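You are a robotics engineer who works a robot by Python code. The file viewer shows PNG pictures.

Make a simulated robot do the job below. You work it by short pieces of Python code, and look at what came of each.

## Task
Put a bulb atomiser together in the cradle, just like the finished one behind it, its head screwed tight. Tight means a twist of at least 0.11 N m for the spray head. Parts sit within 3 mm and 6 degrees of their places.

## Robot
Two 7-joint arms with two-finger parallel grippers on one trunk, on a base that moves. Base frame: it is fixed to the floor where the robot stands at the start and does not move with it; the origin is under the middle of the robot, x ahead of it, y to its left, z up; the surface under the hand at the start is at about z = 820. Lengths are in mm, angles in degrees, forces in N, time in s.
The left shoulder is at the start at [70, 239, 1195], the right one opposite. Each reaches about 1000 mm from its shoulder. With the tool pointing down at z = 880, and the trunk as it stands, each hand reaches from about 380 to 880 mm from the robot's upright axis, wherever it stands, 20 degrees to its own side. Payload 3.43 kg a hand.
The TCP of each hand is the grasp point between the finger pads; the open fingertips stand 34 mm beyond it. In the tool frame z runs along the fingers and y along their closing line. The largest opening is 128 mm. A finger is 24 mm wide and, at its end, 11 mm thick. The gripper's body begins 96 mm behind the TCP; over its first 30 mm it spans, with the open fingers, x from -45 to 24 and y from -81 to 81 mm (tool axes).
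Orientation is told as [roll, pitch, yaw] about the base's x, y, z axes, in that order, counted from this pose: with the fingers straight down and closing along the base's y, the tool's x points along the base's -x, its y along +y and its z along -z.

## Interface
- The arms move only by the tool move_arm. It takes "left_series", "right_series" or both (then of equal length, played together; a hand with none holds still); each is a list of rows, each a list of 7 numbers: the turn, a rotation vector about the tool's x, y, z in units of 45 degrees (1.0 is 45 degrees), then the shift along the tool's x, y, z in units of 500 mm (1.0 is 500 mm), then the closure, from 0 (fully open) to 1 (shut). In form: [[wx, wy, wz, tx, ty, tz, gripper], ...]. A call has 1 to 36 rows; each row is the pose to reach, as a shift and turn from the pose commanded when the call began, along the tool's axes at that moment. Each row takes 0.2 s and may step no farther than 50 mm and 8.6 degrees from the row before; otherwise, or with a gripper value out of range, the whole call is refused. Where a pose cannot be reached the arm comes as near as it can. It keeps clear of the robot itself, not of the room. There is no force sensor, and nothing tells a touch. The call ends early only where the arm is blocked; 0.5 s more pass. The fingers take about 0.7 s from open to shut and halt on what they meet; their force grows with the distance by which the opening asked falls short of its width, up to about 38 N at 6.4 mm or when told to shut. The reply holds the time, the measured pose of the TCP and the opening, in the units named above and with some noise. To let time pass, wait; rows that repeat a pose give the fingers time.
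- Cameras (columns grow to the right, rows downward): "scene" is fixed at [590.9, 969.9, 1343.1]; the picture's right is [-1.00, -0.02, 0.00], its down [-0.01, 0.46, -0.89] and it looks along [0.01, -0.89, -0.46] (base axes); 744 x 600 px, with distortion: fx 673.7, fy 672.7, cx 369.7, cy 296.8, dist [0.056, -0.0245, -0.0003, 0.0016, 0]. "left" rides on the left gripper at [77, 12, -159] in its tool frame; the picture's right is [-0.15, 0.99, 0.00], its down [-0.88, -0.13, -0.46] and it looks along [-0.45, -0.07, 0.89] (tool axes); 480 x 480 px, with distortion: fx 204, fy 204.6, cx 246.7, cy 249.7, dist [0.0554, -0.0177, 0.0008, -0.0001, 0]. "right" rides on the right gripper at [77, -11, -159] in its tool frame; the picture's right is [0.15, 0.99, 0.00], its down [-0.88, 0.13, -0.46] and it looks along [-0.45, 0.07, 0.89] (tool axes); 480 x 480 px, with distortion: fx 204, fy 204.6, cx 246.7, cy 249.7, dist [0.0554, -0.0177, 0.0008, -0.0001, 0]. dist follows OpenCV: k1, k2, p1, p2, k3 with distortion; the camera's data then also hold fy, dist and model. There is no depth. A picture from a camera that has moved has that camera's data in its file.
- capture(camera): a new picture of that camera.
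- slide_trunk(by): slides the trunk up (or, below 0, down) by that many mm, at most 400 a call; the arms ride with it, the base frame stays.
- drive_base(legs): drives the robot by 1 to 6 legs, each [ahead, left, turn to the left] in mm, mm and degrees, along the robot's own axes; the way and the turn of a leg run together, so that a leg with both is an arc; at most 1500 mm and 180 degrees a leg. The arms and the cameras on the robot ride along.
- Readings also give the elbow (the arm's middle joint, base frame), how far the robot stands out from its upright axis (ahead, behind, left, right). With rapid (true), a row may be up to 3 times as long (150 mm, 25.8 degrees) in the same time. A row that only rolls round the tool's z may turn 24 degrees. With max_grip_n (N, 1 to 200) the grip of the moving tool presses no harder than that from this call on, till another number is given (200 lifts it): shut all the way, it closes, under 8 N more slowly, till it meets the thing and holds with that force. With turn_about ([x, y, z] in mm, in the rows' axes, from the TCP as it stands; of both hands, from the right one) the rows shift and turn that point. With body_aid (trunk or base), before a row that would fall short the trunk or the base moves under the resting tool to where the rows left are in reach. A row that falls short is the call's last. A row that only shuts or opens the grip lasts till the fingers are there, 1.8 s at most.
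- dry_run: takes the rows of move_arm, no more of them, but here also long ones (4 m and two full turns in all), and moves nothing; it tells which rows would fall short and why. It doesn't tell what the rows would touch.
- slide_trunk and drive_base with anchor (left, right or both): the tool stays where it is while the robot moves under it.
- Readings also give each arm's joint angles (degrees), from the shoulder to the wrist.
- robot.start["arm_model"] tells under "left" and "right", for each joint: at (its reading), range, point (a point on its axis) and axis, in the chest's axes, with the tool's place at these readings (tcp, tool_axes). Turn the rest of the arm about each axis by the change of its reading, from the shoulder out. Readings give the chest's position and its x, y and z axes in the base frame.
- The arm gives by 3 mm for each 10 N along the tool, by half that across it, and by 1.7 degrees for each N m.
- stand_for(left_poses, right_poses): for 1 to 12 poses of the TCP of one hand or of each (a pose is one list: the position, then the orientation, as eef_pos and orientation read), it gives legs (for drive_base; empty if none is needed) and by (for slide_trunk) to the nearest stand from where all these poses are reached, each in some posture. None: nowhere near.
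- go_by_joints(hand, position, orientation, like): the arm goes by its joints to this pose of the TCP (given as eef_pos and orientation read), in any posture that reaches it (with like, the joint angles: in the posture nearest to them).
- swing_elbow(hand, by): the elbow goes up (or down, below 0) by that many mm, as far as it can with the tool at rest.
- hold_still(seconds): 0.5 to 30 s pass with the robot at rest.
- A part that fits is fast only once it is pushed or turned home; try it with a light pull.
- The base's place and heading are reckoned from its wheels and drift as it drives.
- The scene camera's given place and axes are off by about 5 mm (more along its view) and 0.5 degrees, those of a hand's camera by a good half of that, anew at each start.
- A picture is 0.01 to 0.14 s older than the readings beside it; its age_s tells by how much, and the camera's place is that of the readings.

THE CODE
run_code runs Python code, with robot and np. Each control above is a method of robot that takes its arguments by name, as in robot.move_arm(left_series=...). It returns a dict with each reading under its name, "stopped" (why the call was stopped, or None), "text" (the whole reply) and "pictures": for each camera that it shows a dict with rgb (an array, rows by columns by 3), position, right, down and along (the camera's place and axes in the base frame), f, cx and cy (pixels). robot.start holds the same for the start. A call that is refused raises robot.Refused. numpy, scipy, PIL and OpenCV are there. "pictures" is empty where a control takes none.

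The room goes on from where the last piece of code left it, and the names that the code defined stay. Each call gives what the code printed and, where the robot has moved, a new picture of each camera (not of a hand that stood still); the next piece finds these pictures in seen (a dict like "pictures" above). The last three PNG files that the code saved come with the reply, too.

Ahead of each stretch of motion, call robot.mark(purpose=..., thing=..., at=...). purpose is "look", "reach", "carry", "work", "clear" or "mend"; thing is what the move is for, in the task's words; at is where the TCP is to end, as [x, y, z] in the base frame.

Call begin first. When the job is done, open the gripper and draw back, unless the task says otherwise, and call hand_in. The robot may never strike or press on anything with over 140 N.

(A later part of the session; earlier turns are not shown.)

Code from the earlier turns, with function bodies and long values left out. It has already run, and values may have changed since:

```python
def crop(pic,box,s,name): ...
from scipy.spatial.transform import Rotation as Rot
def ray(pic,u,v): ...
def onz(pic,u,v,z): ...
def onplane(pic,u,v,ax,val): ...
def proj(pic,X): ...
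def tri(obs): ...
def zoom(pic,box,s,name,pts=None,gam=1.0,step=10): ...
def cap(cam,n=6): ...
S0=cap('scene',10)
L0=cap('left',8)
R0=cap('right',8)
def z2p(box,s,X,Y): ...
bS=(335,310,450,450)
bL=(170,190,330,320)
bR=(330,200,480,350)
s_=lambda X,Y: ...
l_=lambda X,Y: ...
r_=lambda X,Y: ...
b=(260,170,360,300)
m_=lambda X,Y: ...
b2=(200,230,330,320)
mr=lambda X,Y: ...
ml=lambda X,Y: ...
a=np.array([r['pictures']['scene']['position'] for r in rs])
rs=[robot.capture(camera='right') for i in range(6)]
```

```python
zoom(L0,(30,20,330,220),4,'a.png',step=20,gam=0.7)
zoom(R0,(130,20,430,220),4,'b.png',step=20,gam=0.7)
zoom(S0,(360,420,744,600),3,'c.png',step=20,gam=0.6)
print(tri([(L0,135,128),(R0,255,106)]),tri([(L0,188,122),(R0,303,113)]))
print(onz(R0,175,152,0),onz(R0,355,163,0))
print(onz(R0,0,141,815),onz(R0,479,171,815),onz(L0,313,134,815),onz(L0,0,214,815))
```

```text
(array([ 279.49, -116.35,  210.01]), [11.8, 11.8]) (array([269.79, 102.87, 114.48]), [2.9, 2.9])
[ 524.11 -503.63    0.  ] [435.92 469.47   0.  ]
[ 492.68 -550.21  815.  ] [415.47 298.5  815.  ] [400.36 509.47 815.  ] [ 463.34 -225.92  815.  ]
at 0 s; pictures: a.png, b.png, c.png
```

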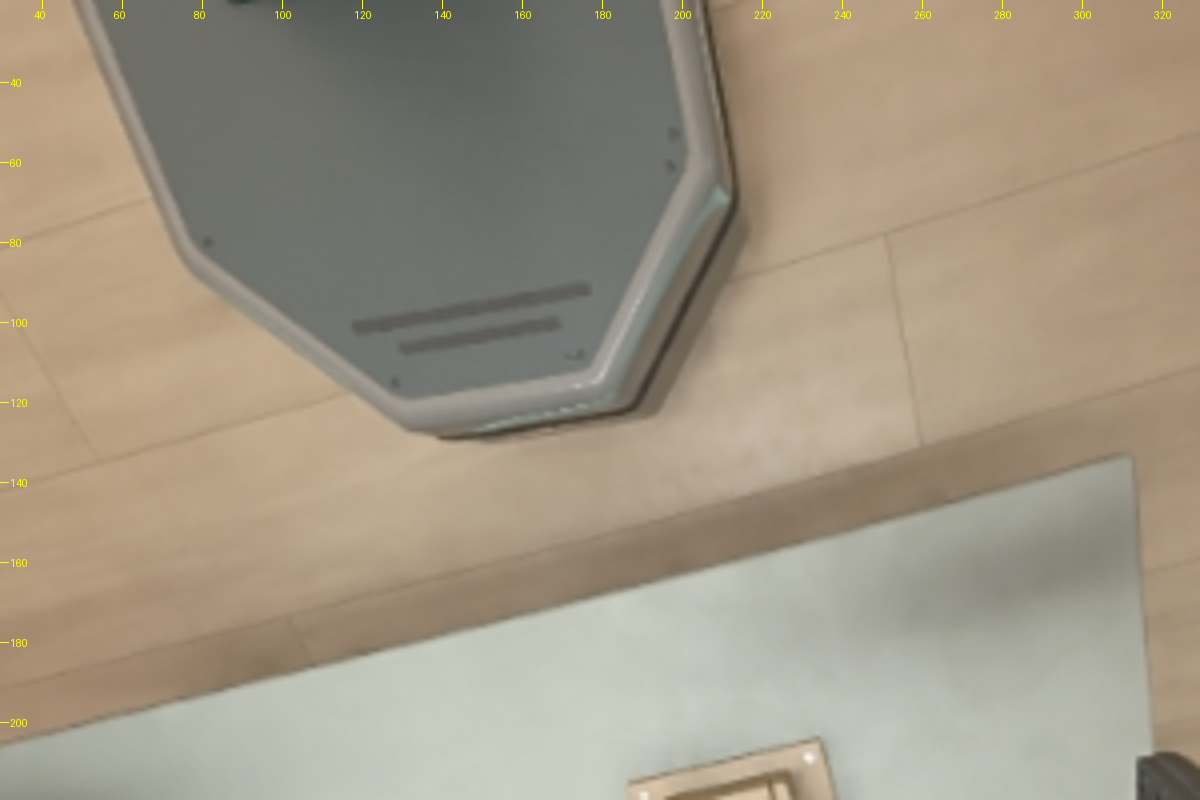

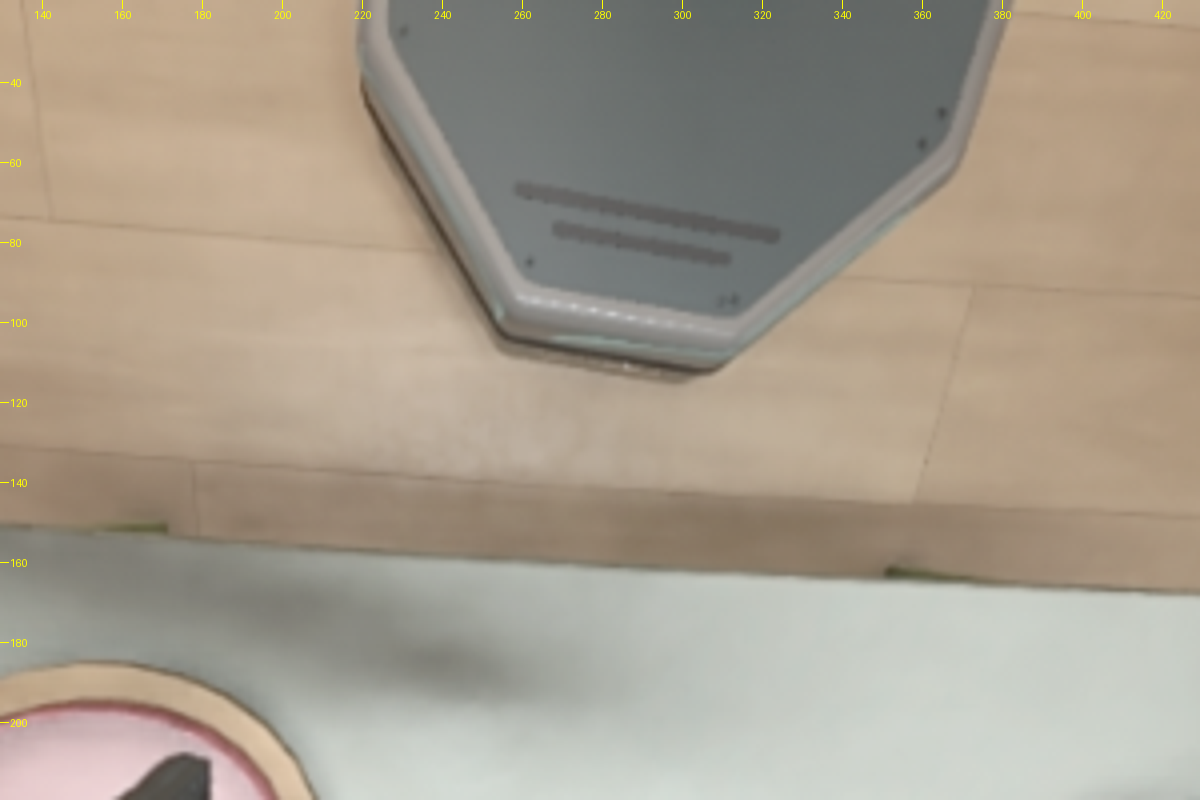

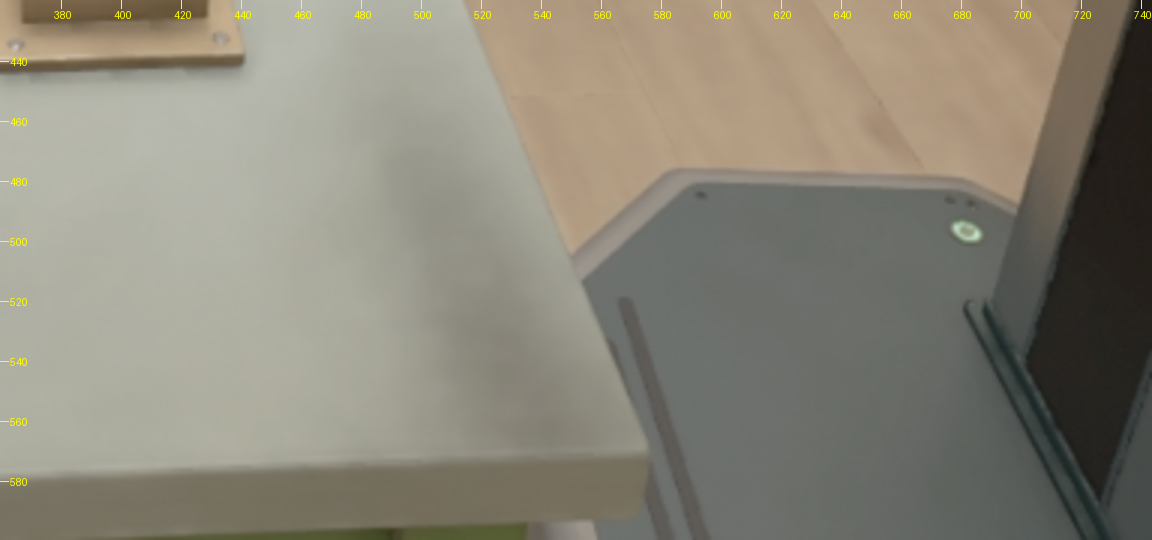

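```python
from scipy.optimize import least_squares
from scipy.spatial.transform import Slerp
AM=robot.start['arm_model']
R0m=np.diag([-1.,1,-1])
def ori2R(o): return Rot.from_euler('xyz',o,degrees=True).as_matrix()@R0m
def R2ori(R): return Rot.from_matrix(R@R0m).as_euler('xyz',degrees=True)
def fk(h,q,allp=False):
    m=AM[h];T=np.eye(4);pts=[]
    for i in range(7):
        a=np.array(m['axis'][i]);a/=np.linalg.norm(a);p=np.array(m['point'][i])
        pts.append(T[:3,:3]@p+T[:3,3])
        R=Rot.from_rotvec(a*np.radians(q[i]-m['at'][i])).as_matrix()
        E=np.eye(4);E[:3,:3]=R;E[:3,3]=p-R@p;T=T@E
    p=T[:3,:3]@np.array(m['tcp'])+T[:3,3];R=T[:3,:3]@np.array(m['tool_axes']).T
    return (p,R,np.array(pts)) if allp else (p,R)
def ik(h,p,o,chest,q0=None):
    m=AM[h];q0=np.array(m['at'] if q0 is None else q0,float);rg=np.array(m['range'])
    Rt=ori2R(o);pt=np.array(p)-np.array(chest)
    def f(q):
        pp,R=fk(h,q)
        return np.r_[pp-pt,Rot.from_matrix(Rt.T@R).as_rotvec()*300,(q-q0)*0.01]
    s=least_squares(f,np.clip(q0,rg[:,0]+3,rg[:,1]-3),bounds=(rg[:,0]+2,rg[:,1]-2))
    return s.x,np.linalg.norm(s.fun[:6])
for dx in (120,150,180):
    ch=[3+dx,1,1195]
    print(dx)
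    q=None
    for p,o in [([700,-300,1000],[0,0,0]),([790,-430,960],[0,0,0]),([790,-430,885],[0,0,0]),([790,-430,885],[0,0,25]),([700,-200,1020],[0,0,25]),([620,100,1020],[0,0,10]),([570,275,950],[0,0,4]),([570,275,890],[0,0,4])]:
        q,e=ik('right',p,o,ch,q);print(' R',p,o,q.round(0),round(e,1))
    q=None
    for p,o in [([670,422,930],[0,0,0]),([570,275,1010],[0,0,0]),([785,505,870],[0,0,0]),([570,275,940],[0,0,0])]:
        q,e=ik('left',p,o,ch,q);print(' L',p,o,q.round(0),round(e,1))
```

```text
120
 R [700, -300, 1000] [0, 0, 0] [  95.   52.  -91.  106.  -86.   92. -125.] 0.0
 R [790, -430, 960] [0, 0, 0] [  92.   52.  -93.   80.  -89.   89. -152.] 0.0
 R [790, -430, 885] [0, 0, 0] [  85.   52.  -94.   79.  -91.   82. -153.] 0.0
 R [790, -430, 885] [0, 0, 25] [  92.   52. -105.   84.  -90.   76. -170.] 23.4
 R [700, -200, 1020] [0, 0, 25] [ 104.   40. -101.  106.  -80.   85. -140.] 0.0
 R [620, 100, 1020] [0, 0, 10] [105.   4. -99.  99. -76.  80. -97.] 0.0
 R [570, 275, 950] [0, 0, 4] [  99.  -21. -102.   77.  -78.   78.  -88.] 0.0
 R [570, 275, 890] [0, 0, 4] [  91.  -21. -102.   76.  -86.   78.  -87.] 0.0
 L [670, 422, 930] [0, 0, 0] [-51. 129.  26. 106. 107. -55.  36.] 0.0
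 L [570, 275, 1010] [0, 0, 0] [-39. 138.  31. 131. 109. -54.  64.] 0.0
 L [785, 505, 870] [0, 0, 0] [-64. 145.  11.  74. 144. -45.  -1.] 4.3
 L [570, 275, 940] [0, 0, 0] [-45. 145.  23. 131.  99. -41.  70.] 0.0
150
 R [700, -300, 1000] [0, 0, 0] [  95.   54.  -91.  112.  -86.   92. -122.] 0.0
 R [790, -430, 960] [0, 0, 0] [  92.   56.  -93.   87.  -89.   89. -149.] 0.0
 R [790, -430, 885] [0, 0, 0] [  85.   55.  -95.   86.  -92.   82. -149.] 0.0
 R [790, -430, 885] [0, 0, 25] [  92.   55. -105.   89.  -90.   77. -170.] 12.5
 R [700, -200, 1020] [0, 0, 25] [ 105.   42. -101.  112.  -80.   85. -136.] 0.0
 R [620, 100, 1020] [0, 0, 10] [106.   4. -98. 104. -76.  80. -92.] 0.0
 R [570, 275, 950] [0, 0, 4] [  98.  -21. -100.   82.  -80.   79.  -83.] 0.0
 R [570, 275, 890] [0, 0, 4] [  89.  -21. -101.   81.  -89.   80.  -82.] 0.0
 L [670, 422, 930] [0, 0, 0] [-48. 126.  25. 112. 104. -56.  40.] 0.0
 L [570, 275, 1010] [0, 0, 0] [-38. 137.  31. 136. 106. -54.  68.] 0.0
 L [785, 505, 870] [0, 0, 0] [-64. 136.  22.  80. 125. -50.  11.] 0.0
 L [570, 275, 940] [0, 0, 0] [-47. 139.  27. 137.  93. -47.  77.] 0.0
180
 R [700, -300, 1000] [0, 0, 0] [  95.   57.  -91.  118.  -85.   92. -119.] 0.0
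 R [790, -430, 960] [0, 0, 0] [  92.   60.  -93.   94.  -89.   89. -146.] 0.0
 R [790, -430, 885] [0, 0, 0] [  85.   59.  -95.   93.  -93.   81. -146.] 0.0
 R [790, -430, 885] [0, 0, 25] [  92.   58. -104.   93.  -90.   77. -170.] 2.4
 R [700, -200, 1020] [0, 0, 25] [ 105.   44. -100.  118.  -80.   85. -132.] 0.0
 R [620, 100, 1020] [0, 0, 10] [106.   3. -97. 108. -76.  79. -87.] 0.0
 R [570, 275, 950] [0, 0, 4] [ 93. -21. -94.  86. -87.  85. -77.] 0.0
 R [570, 275, 890] [0, 0, 4] [ 84. -21. -96.  85. -95.  85. -77.] 0.0
 L [670, 422, 930] [0, 0, 0] [-45. 123.  23. 117. 100. -57.  43.] 0.0
 L [570, 275, 1010] [0, 0, 0] [-36. 135.  31. 141. 104. -55.  72.] 0.0
 L [785, 505, 870] [0, 0, 0] [-64. 128.  30.  87. 112. -54.  19.] 0.0
 L [570, 275, 940] [0, 0, 0] [-52. 131.  37. 142.  88. -58.  82.] 0.0
at 0 s; pictures: none, as the robot has not moved
```

```python
print([onz(L0,*p,815) for p in [(11,323.5),(15.5,332.5),(0,321.5)]],[onz(S0,*p,815) for p in [(276.3,217.5),(305.5,213)]])
cmd={};grip={'left':0.,'right':0.};LOG=[]
def sync(r,hs=('left','right')):
    for h in hs: cmd[h]=(np.array(r[h+'_eef_pos'],float),ori2R(r[h+'_orientation']))
def show(r,hs=('left','right')):
    print('t',r['clock'],'stopped',r['stopped'],'chest',r['chest position'])
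    for h in hs:
        print(h,r[h+'_eef_pos'],r[h+'_orientation'],'w',r[h+'_width'],'q',r[h+'_joint angles'],'| cmd',cmd[h][0],R2ori(cmd[h][1]))
def mkpath(h,wps,v=40,w=7.5,blend=40,ease=2.5,start=None,g0=None):
    # wps: list of (pos, ori, closure). Corners are rounded, speed eases in and out.
    p0,R0_=cmd[h] if start is None else start
    Ps=[np.array(p0)]+[np.array(x[0],float) for x in wps]
    Rs=[R0_]+[ori2R(x[1]) if np.ndim(x[1])==1 else x[1] for x in wps]
    Gs=[grip[h] if g0 is None else g0]+[x[2] for x in wps]
    n=len(wps);L=[max(np.linalg.norm(Ps[i+1]-Ps[i])/v,np.degrees(Rot.from_matrix(Rs[i].T@Rs[i+1]).magnitude())/w,1e-3) for i in range(n)]
    s=np.r_[0,np.cumsum(L)];sl=Slerp(s,Rot.from_matrix(np.array(Rs)));PA=np.array(Ps)
    def lin(t): return np.array([np.interp(t,s,PA[:,k]) for k in range(3)])
    def pos(t):
        for i in range(1,n):
            b=min(blend/v,L[i-1]/2,L[i]/2)
            if b>0 and abs(t-s[i])<b:
                u=(t-s[i]+b)/(2*b);return (1-u)**2*lin(s[i]-b)+2*u*(1-u)*Ps[i]+u*u*lin(s[i]+b)
        return lin(t)
    T=s[-1];e=min(ease,max(T,0.5));N=int(np.ceil(T+e))
    tt=np.linspace(0,N,N*20+1);vel=np.minimum(1,np.minimum(tt,N-tt)/e);c=np.r_[0,np.cumsum((vel[1:]+vel[:-1])/2)];c=c/c[-1]*T
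    ts=np.minimum(c[20::20],T)
    return [(pos(t),sl(t).as_matrix(),float(np.interp(t,s,Gs))) for t in ts]
def torows(h,path):
    p0,R0_=cmd[h]
    out=[]
    prev=np.zeros(3)
    for p,R,g in path:
        rv=Rot.from_matrix(R0_.T@R).as_rotvec()
        n=np.linalg.norm(rv)
        if n>1e-6:
            alt=rv-2*np.pi*rv/n
            if np.linalg.norm(alt-prev)<np.linalg.norm(rv-prev): rv=alt
        prev=rv
        out.append([*(np.degrees(rv)/45),*(R0_.T@(p-p0)/500),min(1,max(0,g))])
    return [[float(x) for x in r] for r in out]
def pad(paths):
    n=max(len(p) for p in paths.values())
    return {h:p+[p[-1]]*(n-len(p)) for h,p in paths.items()}
def dry(**paths):
    paths=pad(paths);r=robot.dry_run(**{h+'_series':torows(h,p) for h,p in paths.items()});print(len(list(paths.values())[0]),r['text'])
def go(kw={},**paths):
    global last
    paths=pad(paths)
    r=robot.move_arm(**{h+'_series':torows(h,p) for h,p in paths.items()},**kw)
    for h,p in paths.items(): cmd[h]=(p[-1][0],p[-1][1]);grip[h]=p[-1][2]
    last=r;LOG.append({k:v for k,v in r.items() if k!='pictures'})
    show(r,list(paths))
    if r['stopped']: print(r['text'])
    return r
def W(mm): return 1-mm/128
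robot.mark(purpose='reach',thing='bottle',at=[669,-119,1068])
r=robot.drive_base(legs=[[160,0,0]]);last=r
sync(r);show(r);print(r['text'])
```

```text
[array([ 789.98, -428.69,  815.  ]), array([ 828.11, -439.98,  815.  ]), array([ 777.09, -456.39,  815.  ])] [array([ 817.34, -409.94,  815.  ]), array([ 756.54, -438.94,  815.  ])]
t 2.0 stopped None chest [163.8, 1.4, 1194.4]
left [635.5, 359.4, 1139.8] [-0.1, 0.3, -0.3] w 127.9 q [-23.0, 128.7, 31.0, 118.4, 122.6, -75.9, 42.5] | cmd [ 635.5  359.4 1139.8] [-0.1  0.3 -0.3]
right [667.9, -122.0, 1068.0] [-0.1, 0.2, -0.3] w 127.9 q [101.6, 33.6, -86.4, 116.5, -76.9, 94.6, -96.2] | cmd [ 667.9 -122.  1068. ] [-0.1  0.2 -0.3]
clock: 2.0
left_eef_pos: [635.5, 359.4, 1139.8]
left_orientation: [-0.1, 0.3, -0.3]
left_width: 127.9
left_joint angles: [-23.0, 128.7, 31.0, 118.4, 122.6, -75.9, 42.5]
left_elbow: [367.4, 560.9, 1445.6]
right_eef_pos: [667.9, -122.0, 1068.0]
right_orientation: [-0.1, 0.2, -0.3]
right_width: 127.9
right_joint angles: [101.6, 33.6, -86.4, 116.5, -76.9, 94.6, -96.2]
right_elbow: [591.9, -451.9, 1271.8]
trunk travel left (down, up): [-675.0, 265.0]
robot x, y, heading: [158.5, 0.7, -0.2]
stands out: [556.0, 299.0, 653.0, 517.0]
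chest position: [163.8, 1.4, 1194.4]
chest axes: [[1.0, -0.0053, -0.0048], [0.0053, 1.0, -0.0008], [0.0048, 0.0007, 1.0]]
at 2 s; pictures: scene, right, left
```

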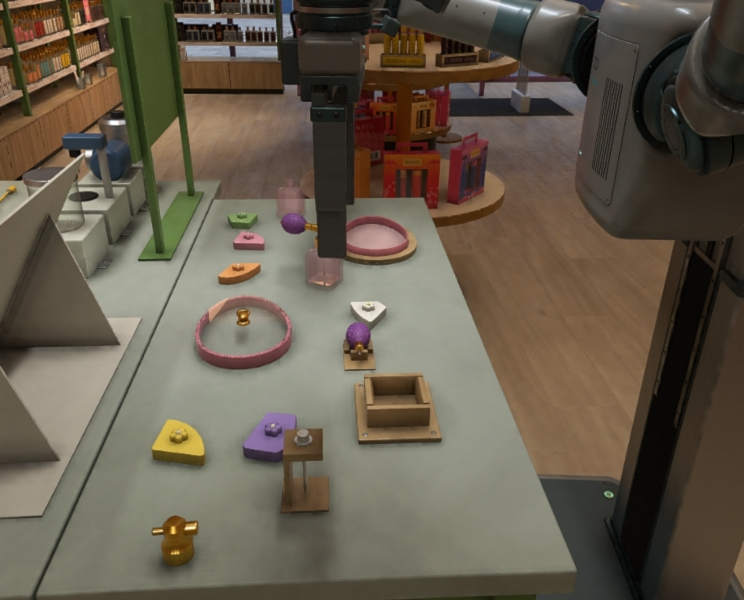

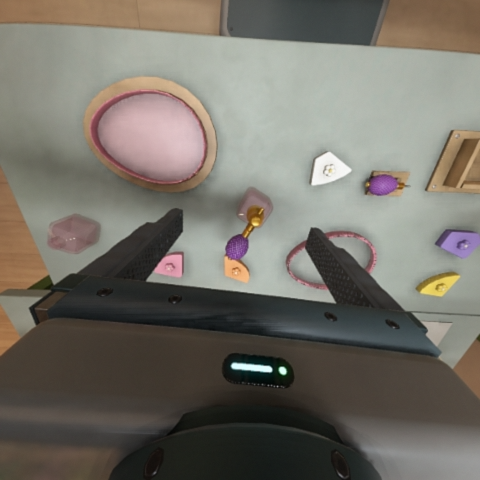

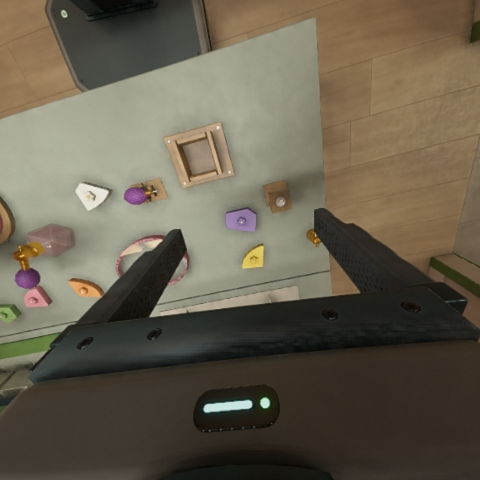

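```python
L1=cap('left',8);R1=cap('right',8);S1=cap('scene',8)
def toolpose(pic,h):
    # tool pose implied by the camera's given place
    Mc=np.array([pic['right'],pic['down'],pic['along']]).T
    return Mc,pic['position']
for h,pic,rr in (('left',L0,robot.start),('left',L1,last),('right',R0,robot.start),('right',R1,last)):
    R=ori2R(rr[h+'_orientation']);p=np.array(rr[h+'_eef_pos'])
    print(h,R.T@(pic['position']-p),np.round(R.T@pic['right'],4).tolist(),np.round(R.T@pic['along'],4).tolist())
zoom(R1,(35,195,125,275),12,'a.png',step=5,gam=1.2)
zoom(L1,(110,110,310,230),6,'b.png')
zoom(R1,(210,120,480,290),4.5,'c.png')
```

```text
left [  76.78   12.58 -160.44] [-0.1466, 0.9892, 0.0027] [-0.4541, -0.0698, 0.8883]
left [  78.7    12.32 -158.71] [-0.1475, 0.9891, -0.0011] [-0.4527, -0.0666, 0.8892]
right [  77.98   -9.82 -158.48] [0.1473, 0.989, 0.0017] [-0.4491, 0.0653, 0.8911]
right [  77.5   -11.38 -158.11] [0.1468, 0.9891, 0.0002] [-0.4489, 0.0664, 0.8911]
at 2 s; pictures: a.png, b.png, c.png
```

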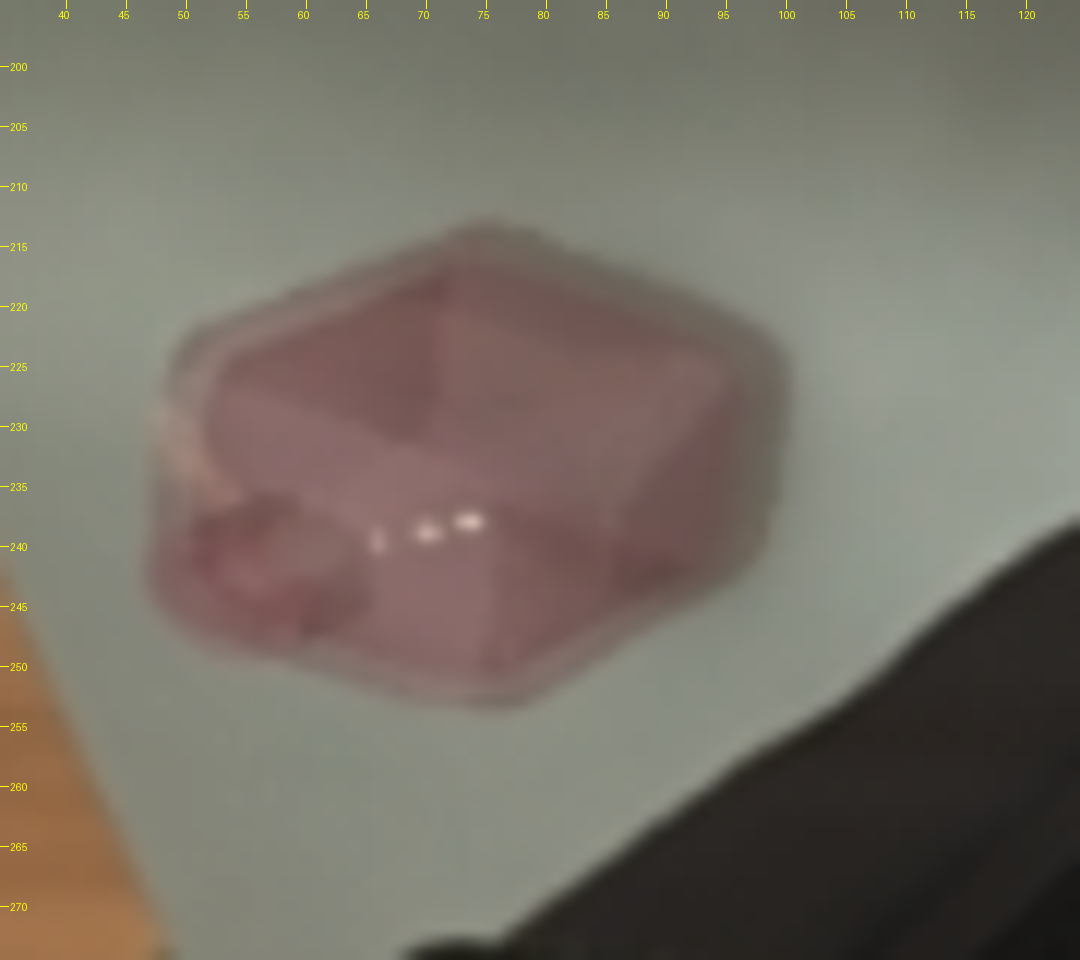

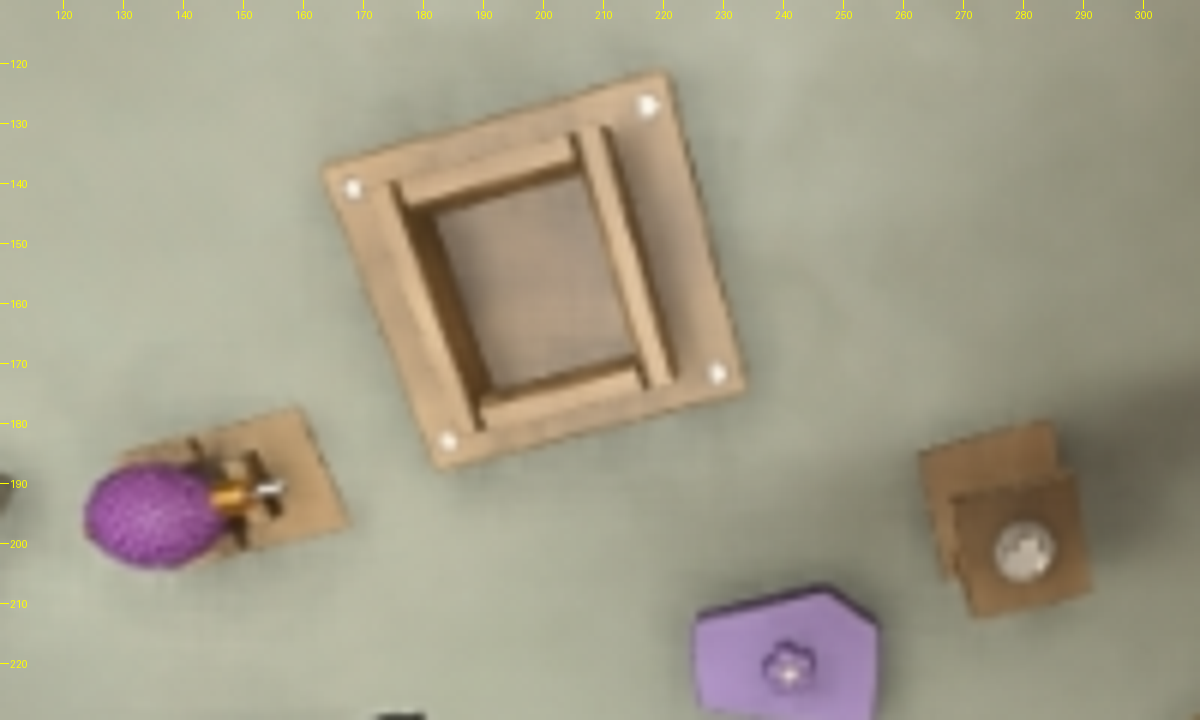

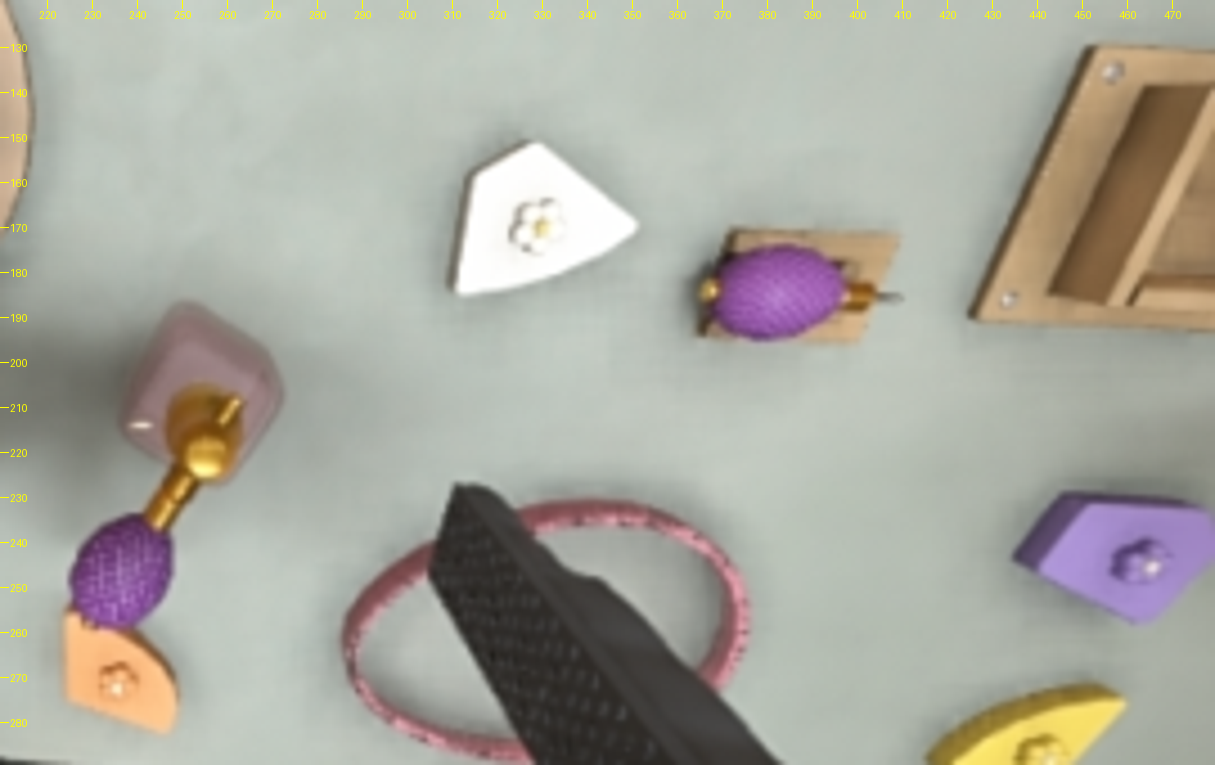

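```python
print(L0['position'],L1['position'],R0['position'],R1['position'],np.linalg.norm(L0['position']-R0['position']),np.linalg.norm(L1['position']-R1['position']))
for p in (L0,L1,R0,R1): print(p['right'].tolist(),p['along'].tolist())
b=(35,195,125,275);f=lambda X,Y:(R1,*z2p(b,12,X,Y))
print([onz(*f(*p),815) for p in [(485,215),(790,345),(765,570)]])
print('neck',tri([(R1,53.5,243),(S0,289.7,179.5)]))
l1=lambda X,Y:(L1,*z2p((110,110,310,230),6,X,Y)); r1=lambda X,Y:(R1,*z2p((210,120,480,290),4.5,X,Y))
print('screw ++',tri([l_(497,355),l1(717,373)]),tri([s_(242,998),l1(717,373)]))
print('screw -+',tri([l_(436,135),l1(648,105),r_(895,201)]))
print('screw +-',tri([l_(227,411),l1(448,441),r_(433,428),r1(1009,299)]))
print('screw --',tri([l_(147,203),l1(353,188),r_(538,183),r1(1113,72)]))
print('model top',tri([m_(573,472),r1(206,460)]))
print('pin tip',tri([l1(284,488),r1(904,297)]),tri([l1(284,488),r1(904,297),s_(196,346)]))
```

```text
[ 395.8  374.  1300. ] [ 557.7  372.4 1298.9] [ 431.1 -129.4 1227.1] [ 590.9 -132.7 1226.4] 509.8745531991177 511.3555514512383
[0.14660000000000004, 0.9892000000000001, -0.0012] [0.45250000000000007, -0.0682, -0.8891999999999999]
[0.15270000000000003, 0.9882999999999998, -0.0014] [0.4477000000000001, -0.0705, -0.8914]
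[-0.1473, 0.989, 0.0003] [0.4474999999999999, 0.0669, -0.8918]
[-0.14159999999999998, 0.9899000000000002, -0.0014] [0.4461, 0.0625, -0.8928000000000001]
[array([ 762.4 , -458.43,  815.  ]), array([ 778.8 , -413.42,  815.  ]), array([ 823.61, -425.17,  815.  ])]
neck (array([ 790.3 , -444.96,  891.11]), [2.7, 2.7])
screw ++ (array([601.17, 327.47, 840.92]), [0.0, 0.0]) (array([605.47, 325.08, 818.  ]), [2.1, 2.1])
screw -+ (array([522.05, 318.53, 824.09]), [2.9, 2.8, 1.2])
screw +- (array([612.98, 222.4 , 823.87]), [3.4, 1.8, 0.9, 2.3])
screw -- (array([531.06, 214.92, 823.41]), [3.3, 3.0, 0.4, 1.6])
model top (array([882.44, -49.65, 863.39]), [167.5, 167.5])
pin tip (array([616.06, 164.88, 840.57]), [0.5, 0.5]) (array([617.3 , 166.1 , 836.39]), [2.9, 2.2, 3.1])
at 2 s; pictures: none, as the robot has not moved
```

```python
pr=mkpath('right',[([775,-400,1030],[0,0,-14],W(100)),([793,-442,975],[0,0,-17],W(90))],blend=60)
pl=mkpath('left',[([668,420,1040],[0,0,4],W(70)),([668,421,975],[0,0,4],W(50))],v=18)
dry(left=pl,right=pr)
robot.mark(purpose='reach',thing='bottle and dip tube',at=[793,-442,975])
r=go(left=pl,right=pr)
L2=cap('left',8);R2=cap('right',8);S2=cap('scene',8);r2=r
zoom(R2,(180,160,320,300),8,'a.png',gam=1.0)
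zoom(L2,(170,160,330,300),7,'b.png')
```

```text
13 every row is in reach
t 6.2 stopped None chest [163.3, -0.1, 1194.2]
left [664.9, 419.2, 975.0] [-0.1, 0.1, 4.1] w 50.3 q [-38.9, 123.7, 23.0, 116.0, 106.1, -61.0, 44.1] | cmd [668. 421. 975.] [0. 0. 4.]
right [791.6, -442.0, 977.3] [0.1, 0.1, -17.1] w 89.3 q [92.8, 57.7, -91.1, 88.7, -88.5, 91.2, -132.3] | cmd [ 793. -442.  975.] [  0.   0. -17.]
at 6 s; pictures: scene, right, left, a.png, b.png
```

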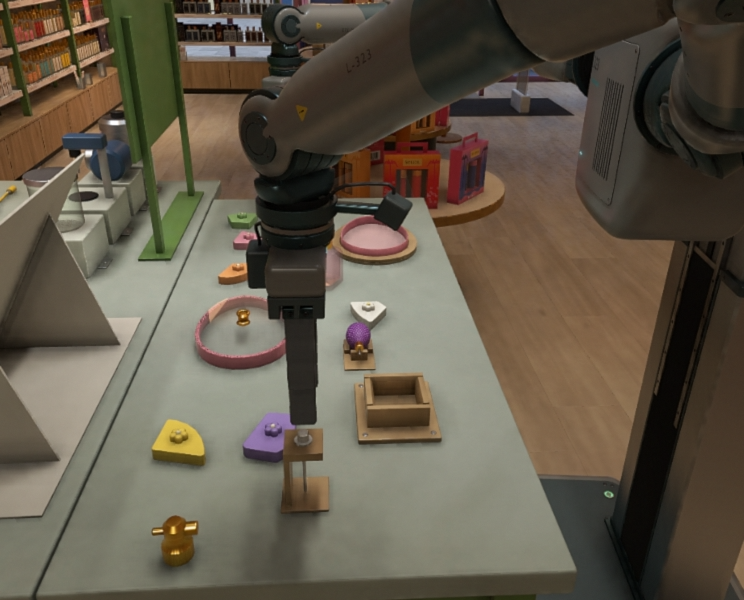

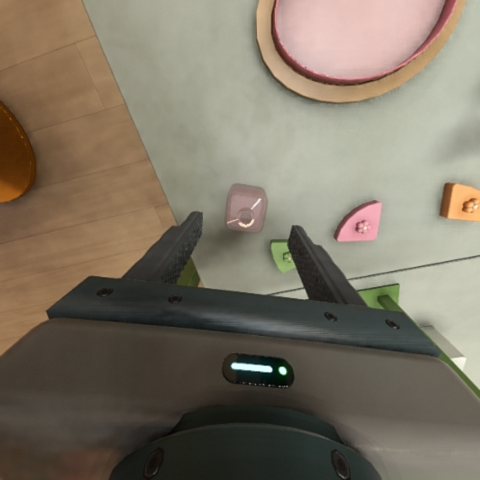

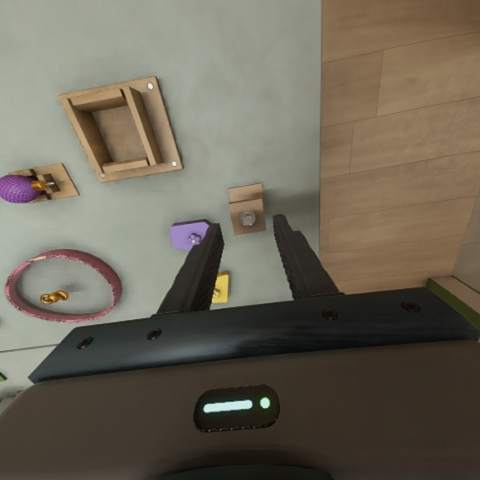

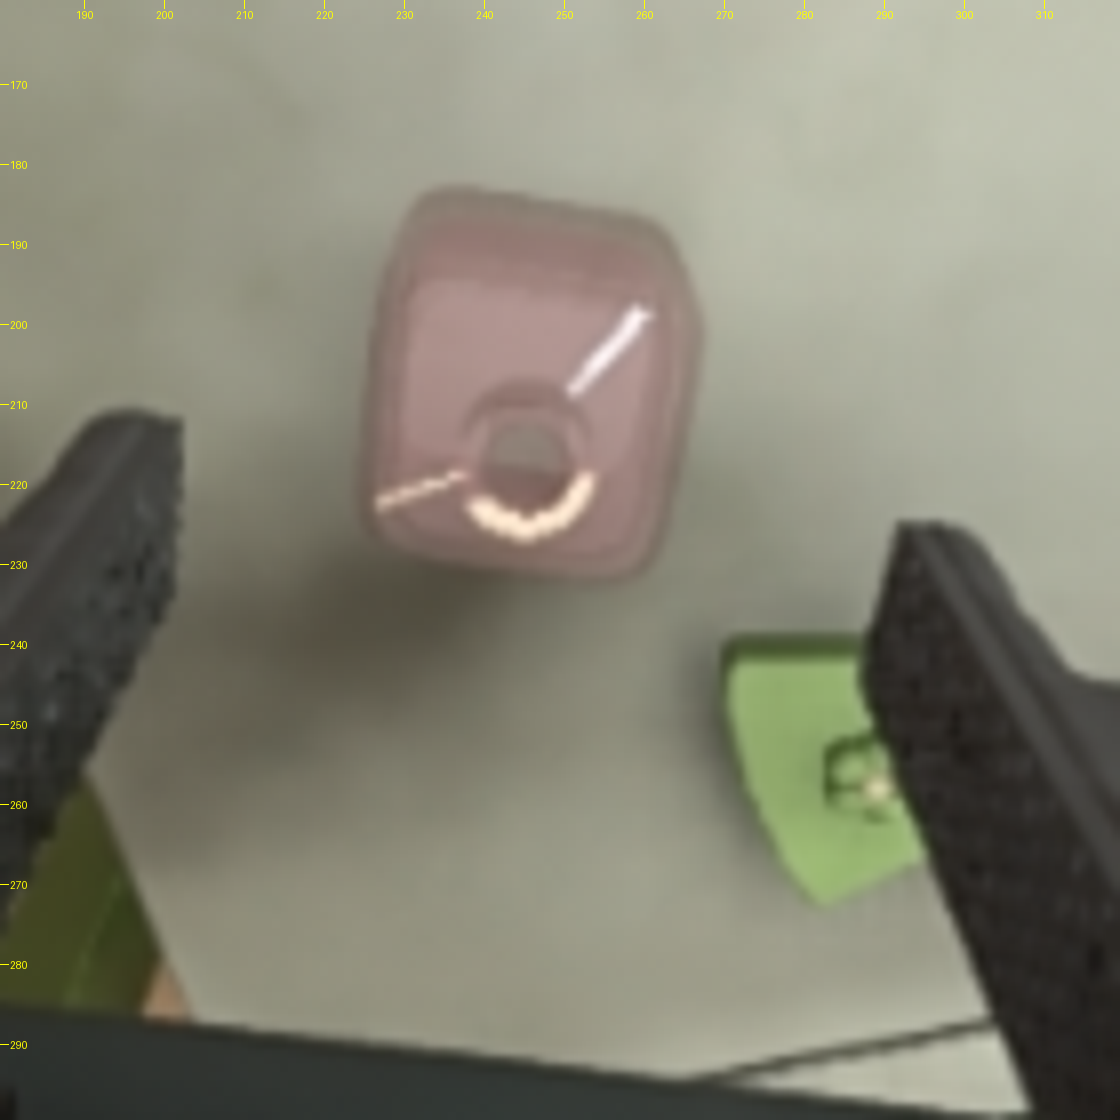

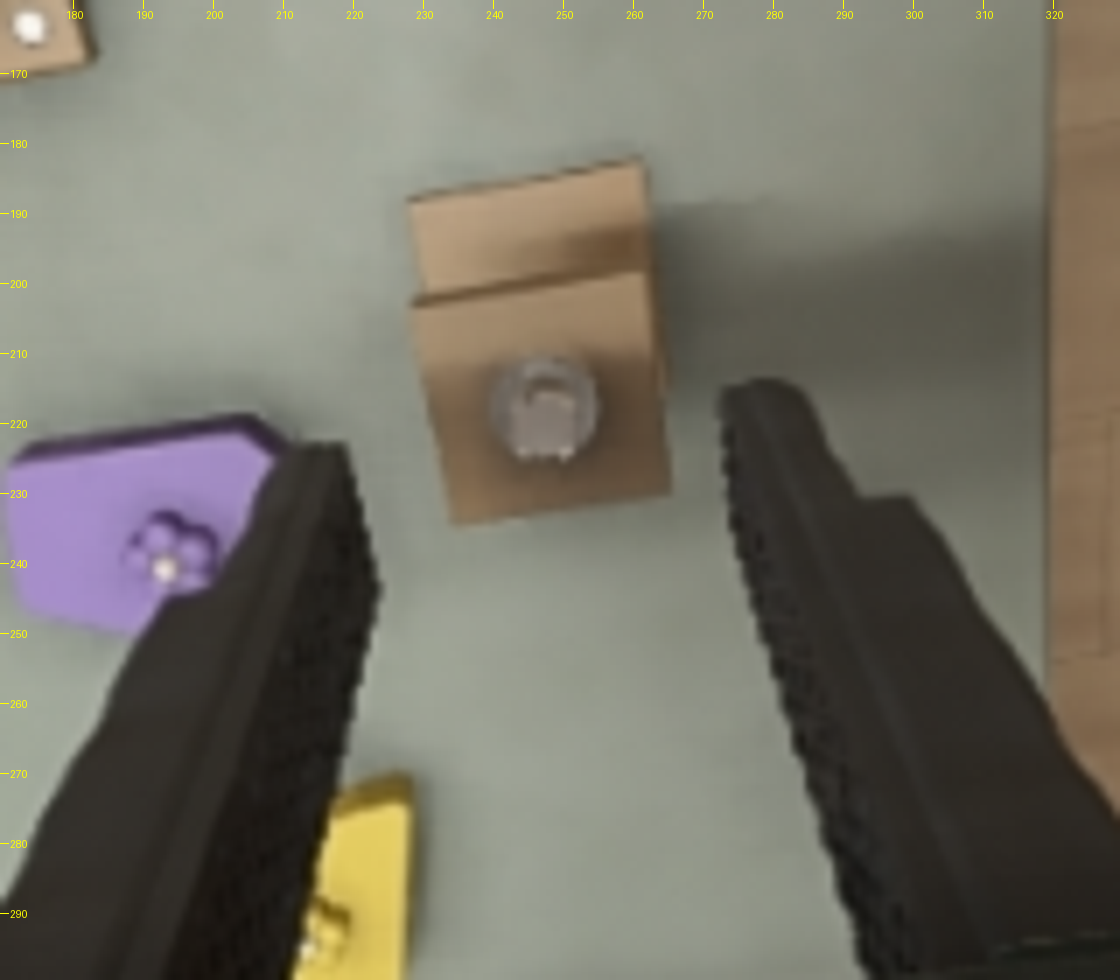

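```python
def nommount(h):
    s=1 if h=='left' else -1
    r=np.array([-0.1471*s,0.9891,0.0]);a=np.array([-0.4527 if h=='left' else -0.4492,-0.0672*s,0.0]);a[2]=np.sqrt(1-a@a)
    r-=a*(a@r);r/=np.linalg.norm(r);d=np.cross(a,r)
    return np.array([77.3,12.0 if h=='left' else -11.0,-159.]),np.array([r,d,a]).T
def toolcam(h,pic):
    t,M=nommount(h);q=dict(pic);q.update(position=t,right=M[:,0],down=M[:,1],along=M[:,2]);return q
def tool_from_cam(h,pic):
    t,M=nommount(h);Mc=np.array([pic['right'],pic['down'],pic['along']]).T
    R=Rot.from_matrix(Mc@M.T).as_matrix();return pic['position']-R@t,R
for h,pic in(('left',L0),('left',L1),('left',L2),('right',R0),('right',R1),('right',R2)):
    p,R=tool_from_cam(h,pic);print(h,p,R2ori(R))
def tips(w): return [[sx*12,sy*w/2,34] for sx in(1,-1) for sy in (-1,1)]
ims=[]
for h,pic,w in (('left',L2,50),('right',R2,89.6)):
    pts=proj(toolcam(h,pic),tips(w));print(h,pts)
    zoom(pic,(185,200,305,260),10,h+'.png',pts=pts,gam=0.6,step=5)
zoom(L2,(50,65,200,195),8,'c.png')
```

```text
left [ 473.07  361.82 1141.  ] [-0.08  0.01  0.03]
left [ 634.11  359.84 1139.51] [-0.04  0.3  -0.33]
left [666.75 419.37 975.86] [-0.04  0.11  4.06]
right [ 508.1  -118.45 1067.95] [-0.02  0.11  0.  ]
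right [ 667.64 -122.52 1067.08] [-0.13  0.22 -0.33]
right [ 791.13 -441.85  974.74] [  0.09   0.06 -17.12]
left [[219.59 223.48]
 [269.6  216.34]
 [224.35 244.97]
 [271.81 238.56]]
right [[202.33 214.05]
 [292.12 226.88]
 [201.21 236.6 ]
 [286.46 248.13]]
at 6 s; pictures: left.png, right.png, c.png
```

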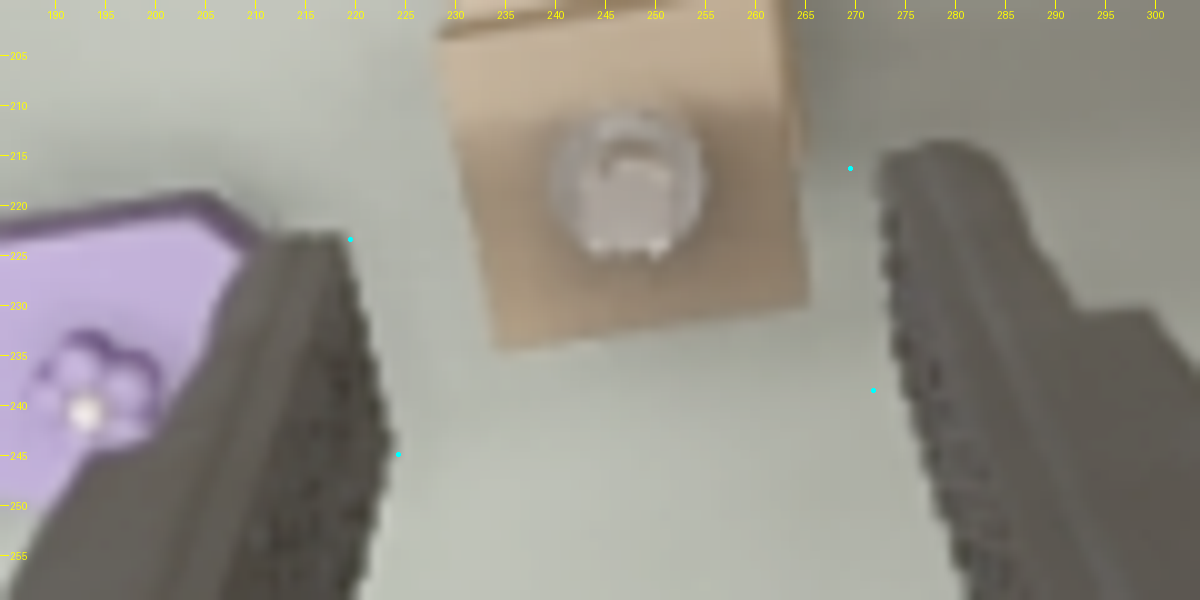

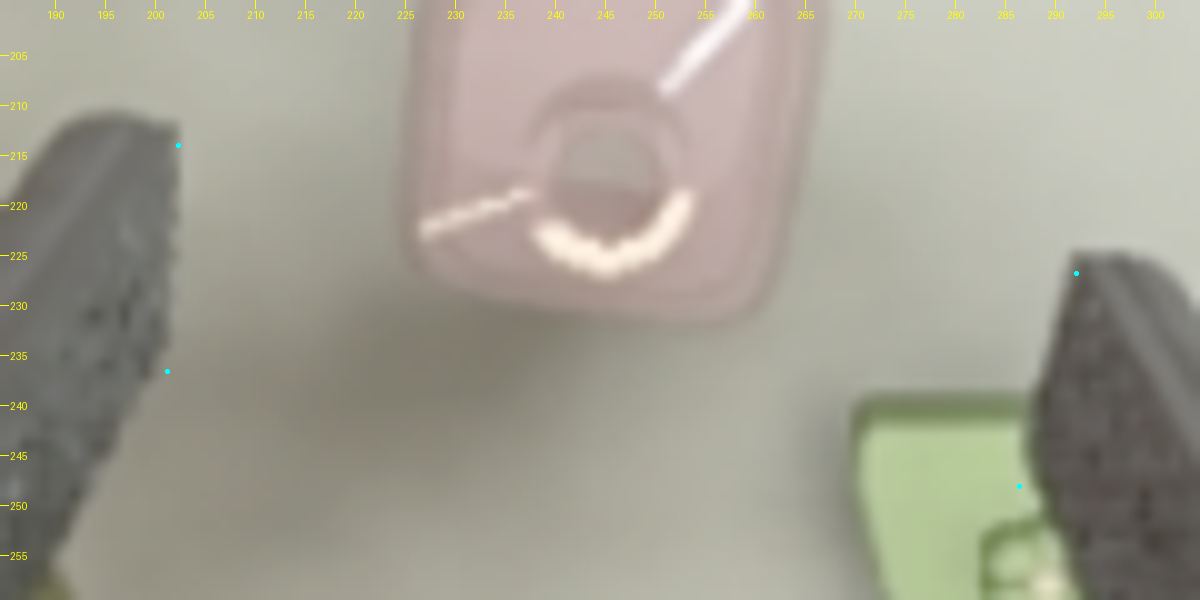

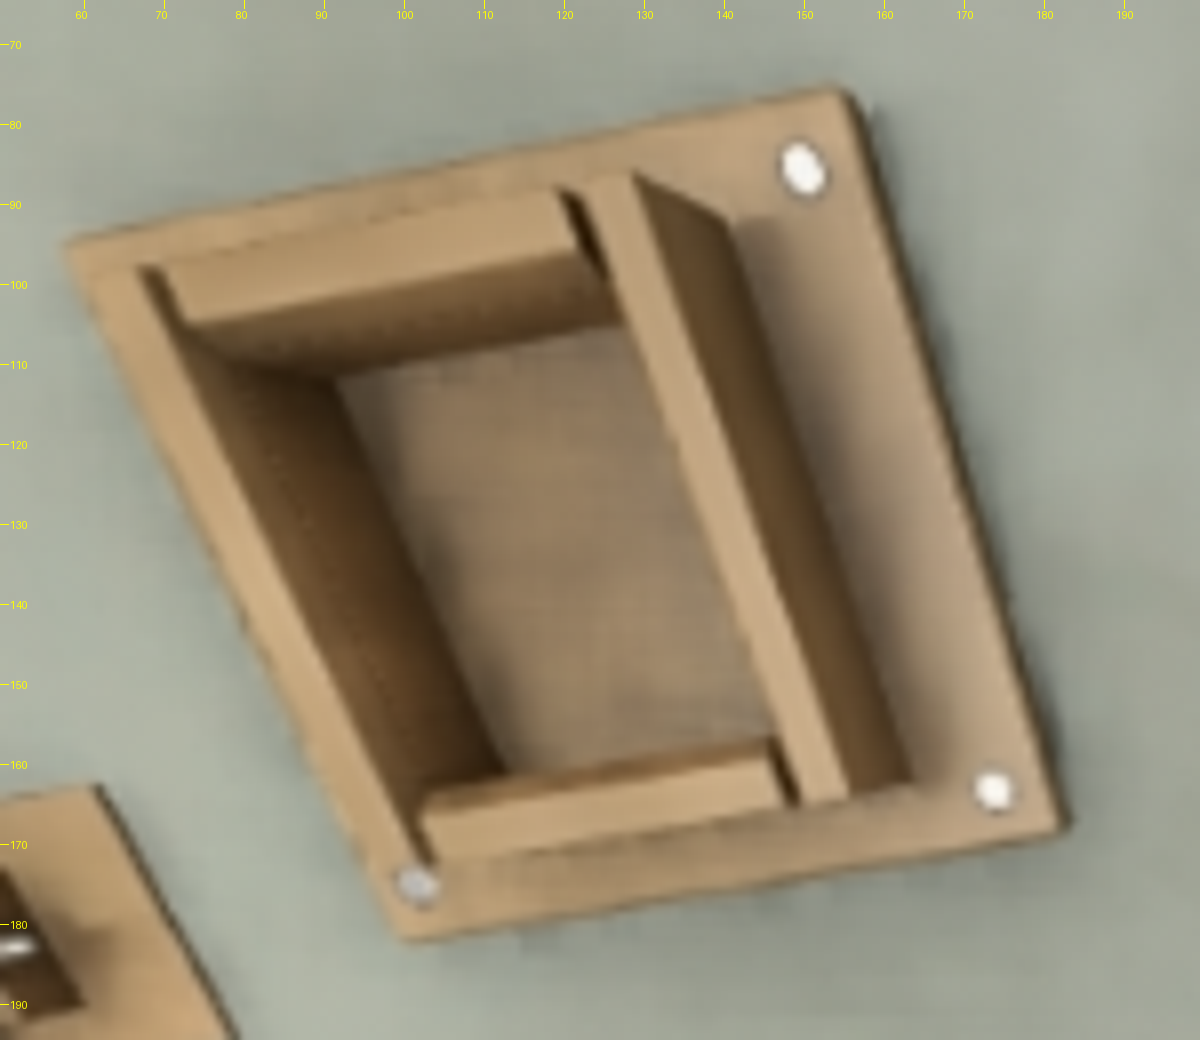

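```python
for h,pic,w in (('left',L1,128),('right',R1,128)):
    pts=proj(toolcam(h,pic),tips(w));print(h,pts)
    zoom(pic,(165,195,335,265),8,h+'.png',pts=pts,gam=0.6,step=5)
L2b=cap('left',4)
zoom(L2b,(150,195,345,335),6,'c.png',gam=0.5)
```

```text
left [[181.45 228.81]
 [310.08 210.44]
 [188.13 249.85]
 [310.17 233.35]]
right [[182.18 211.1 ]
 [310.82 229.49]
 [182.12 234.01]
 [304.22 250.53]]
at 6 s; pictures: left.png, right.png, c.png
```

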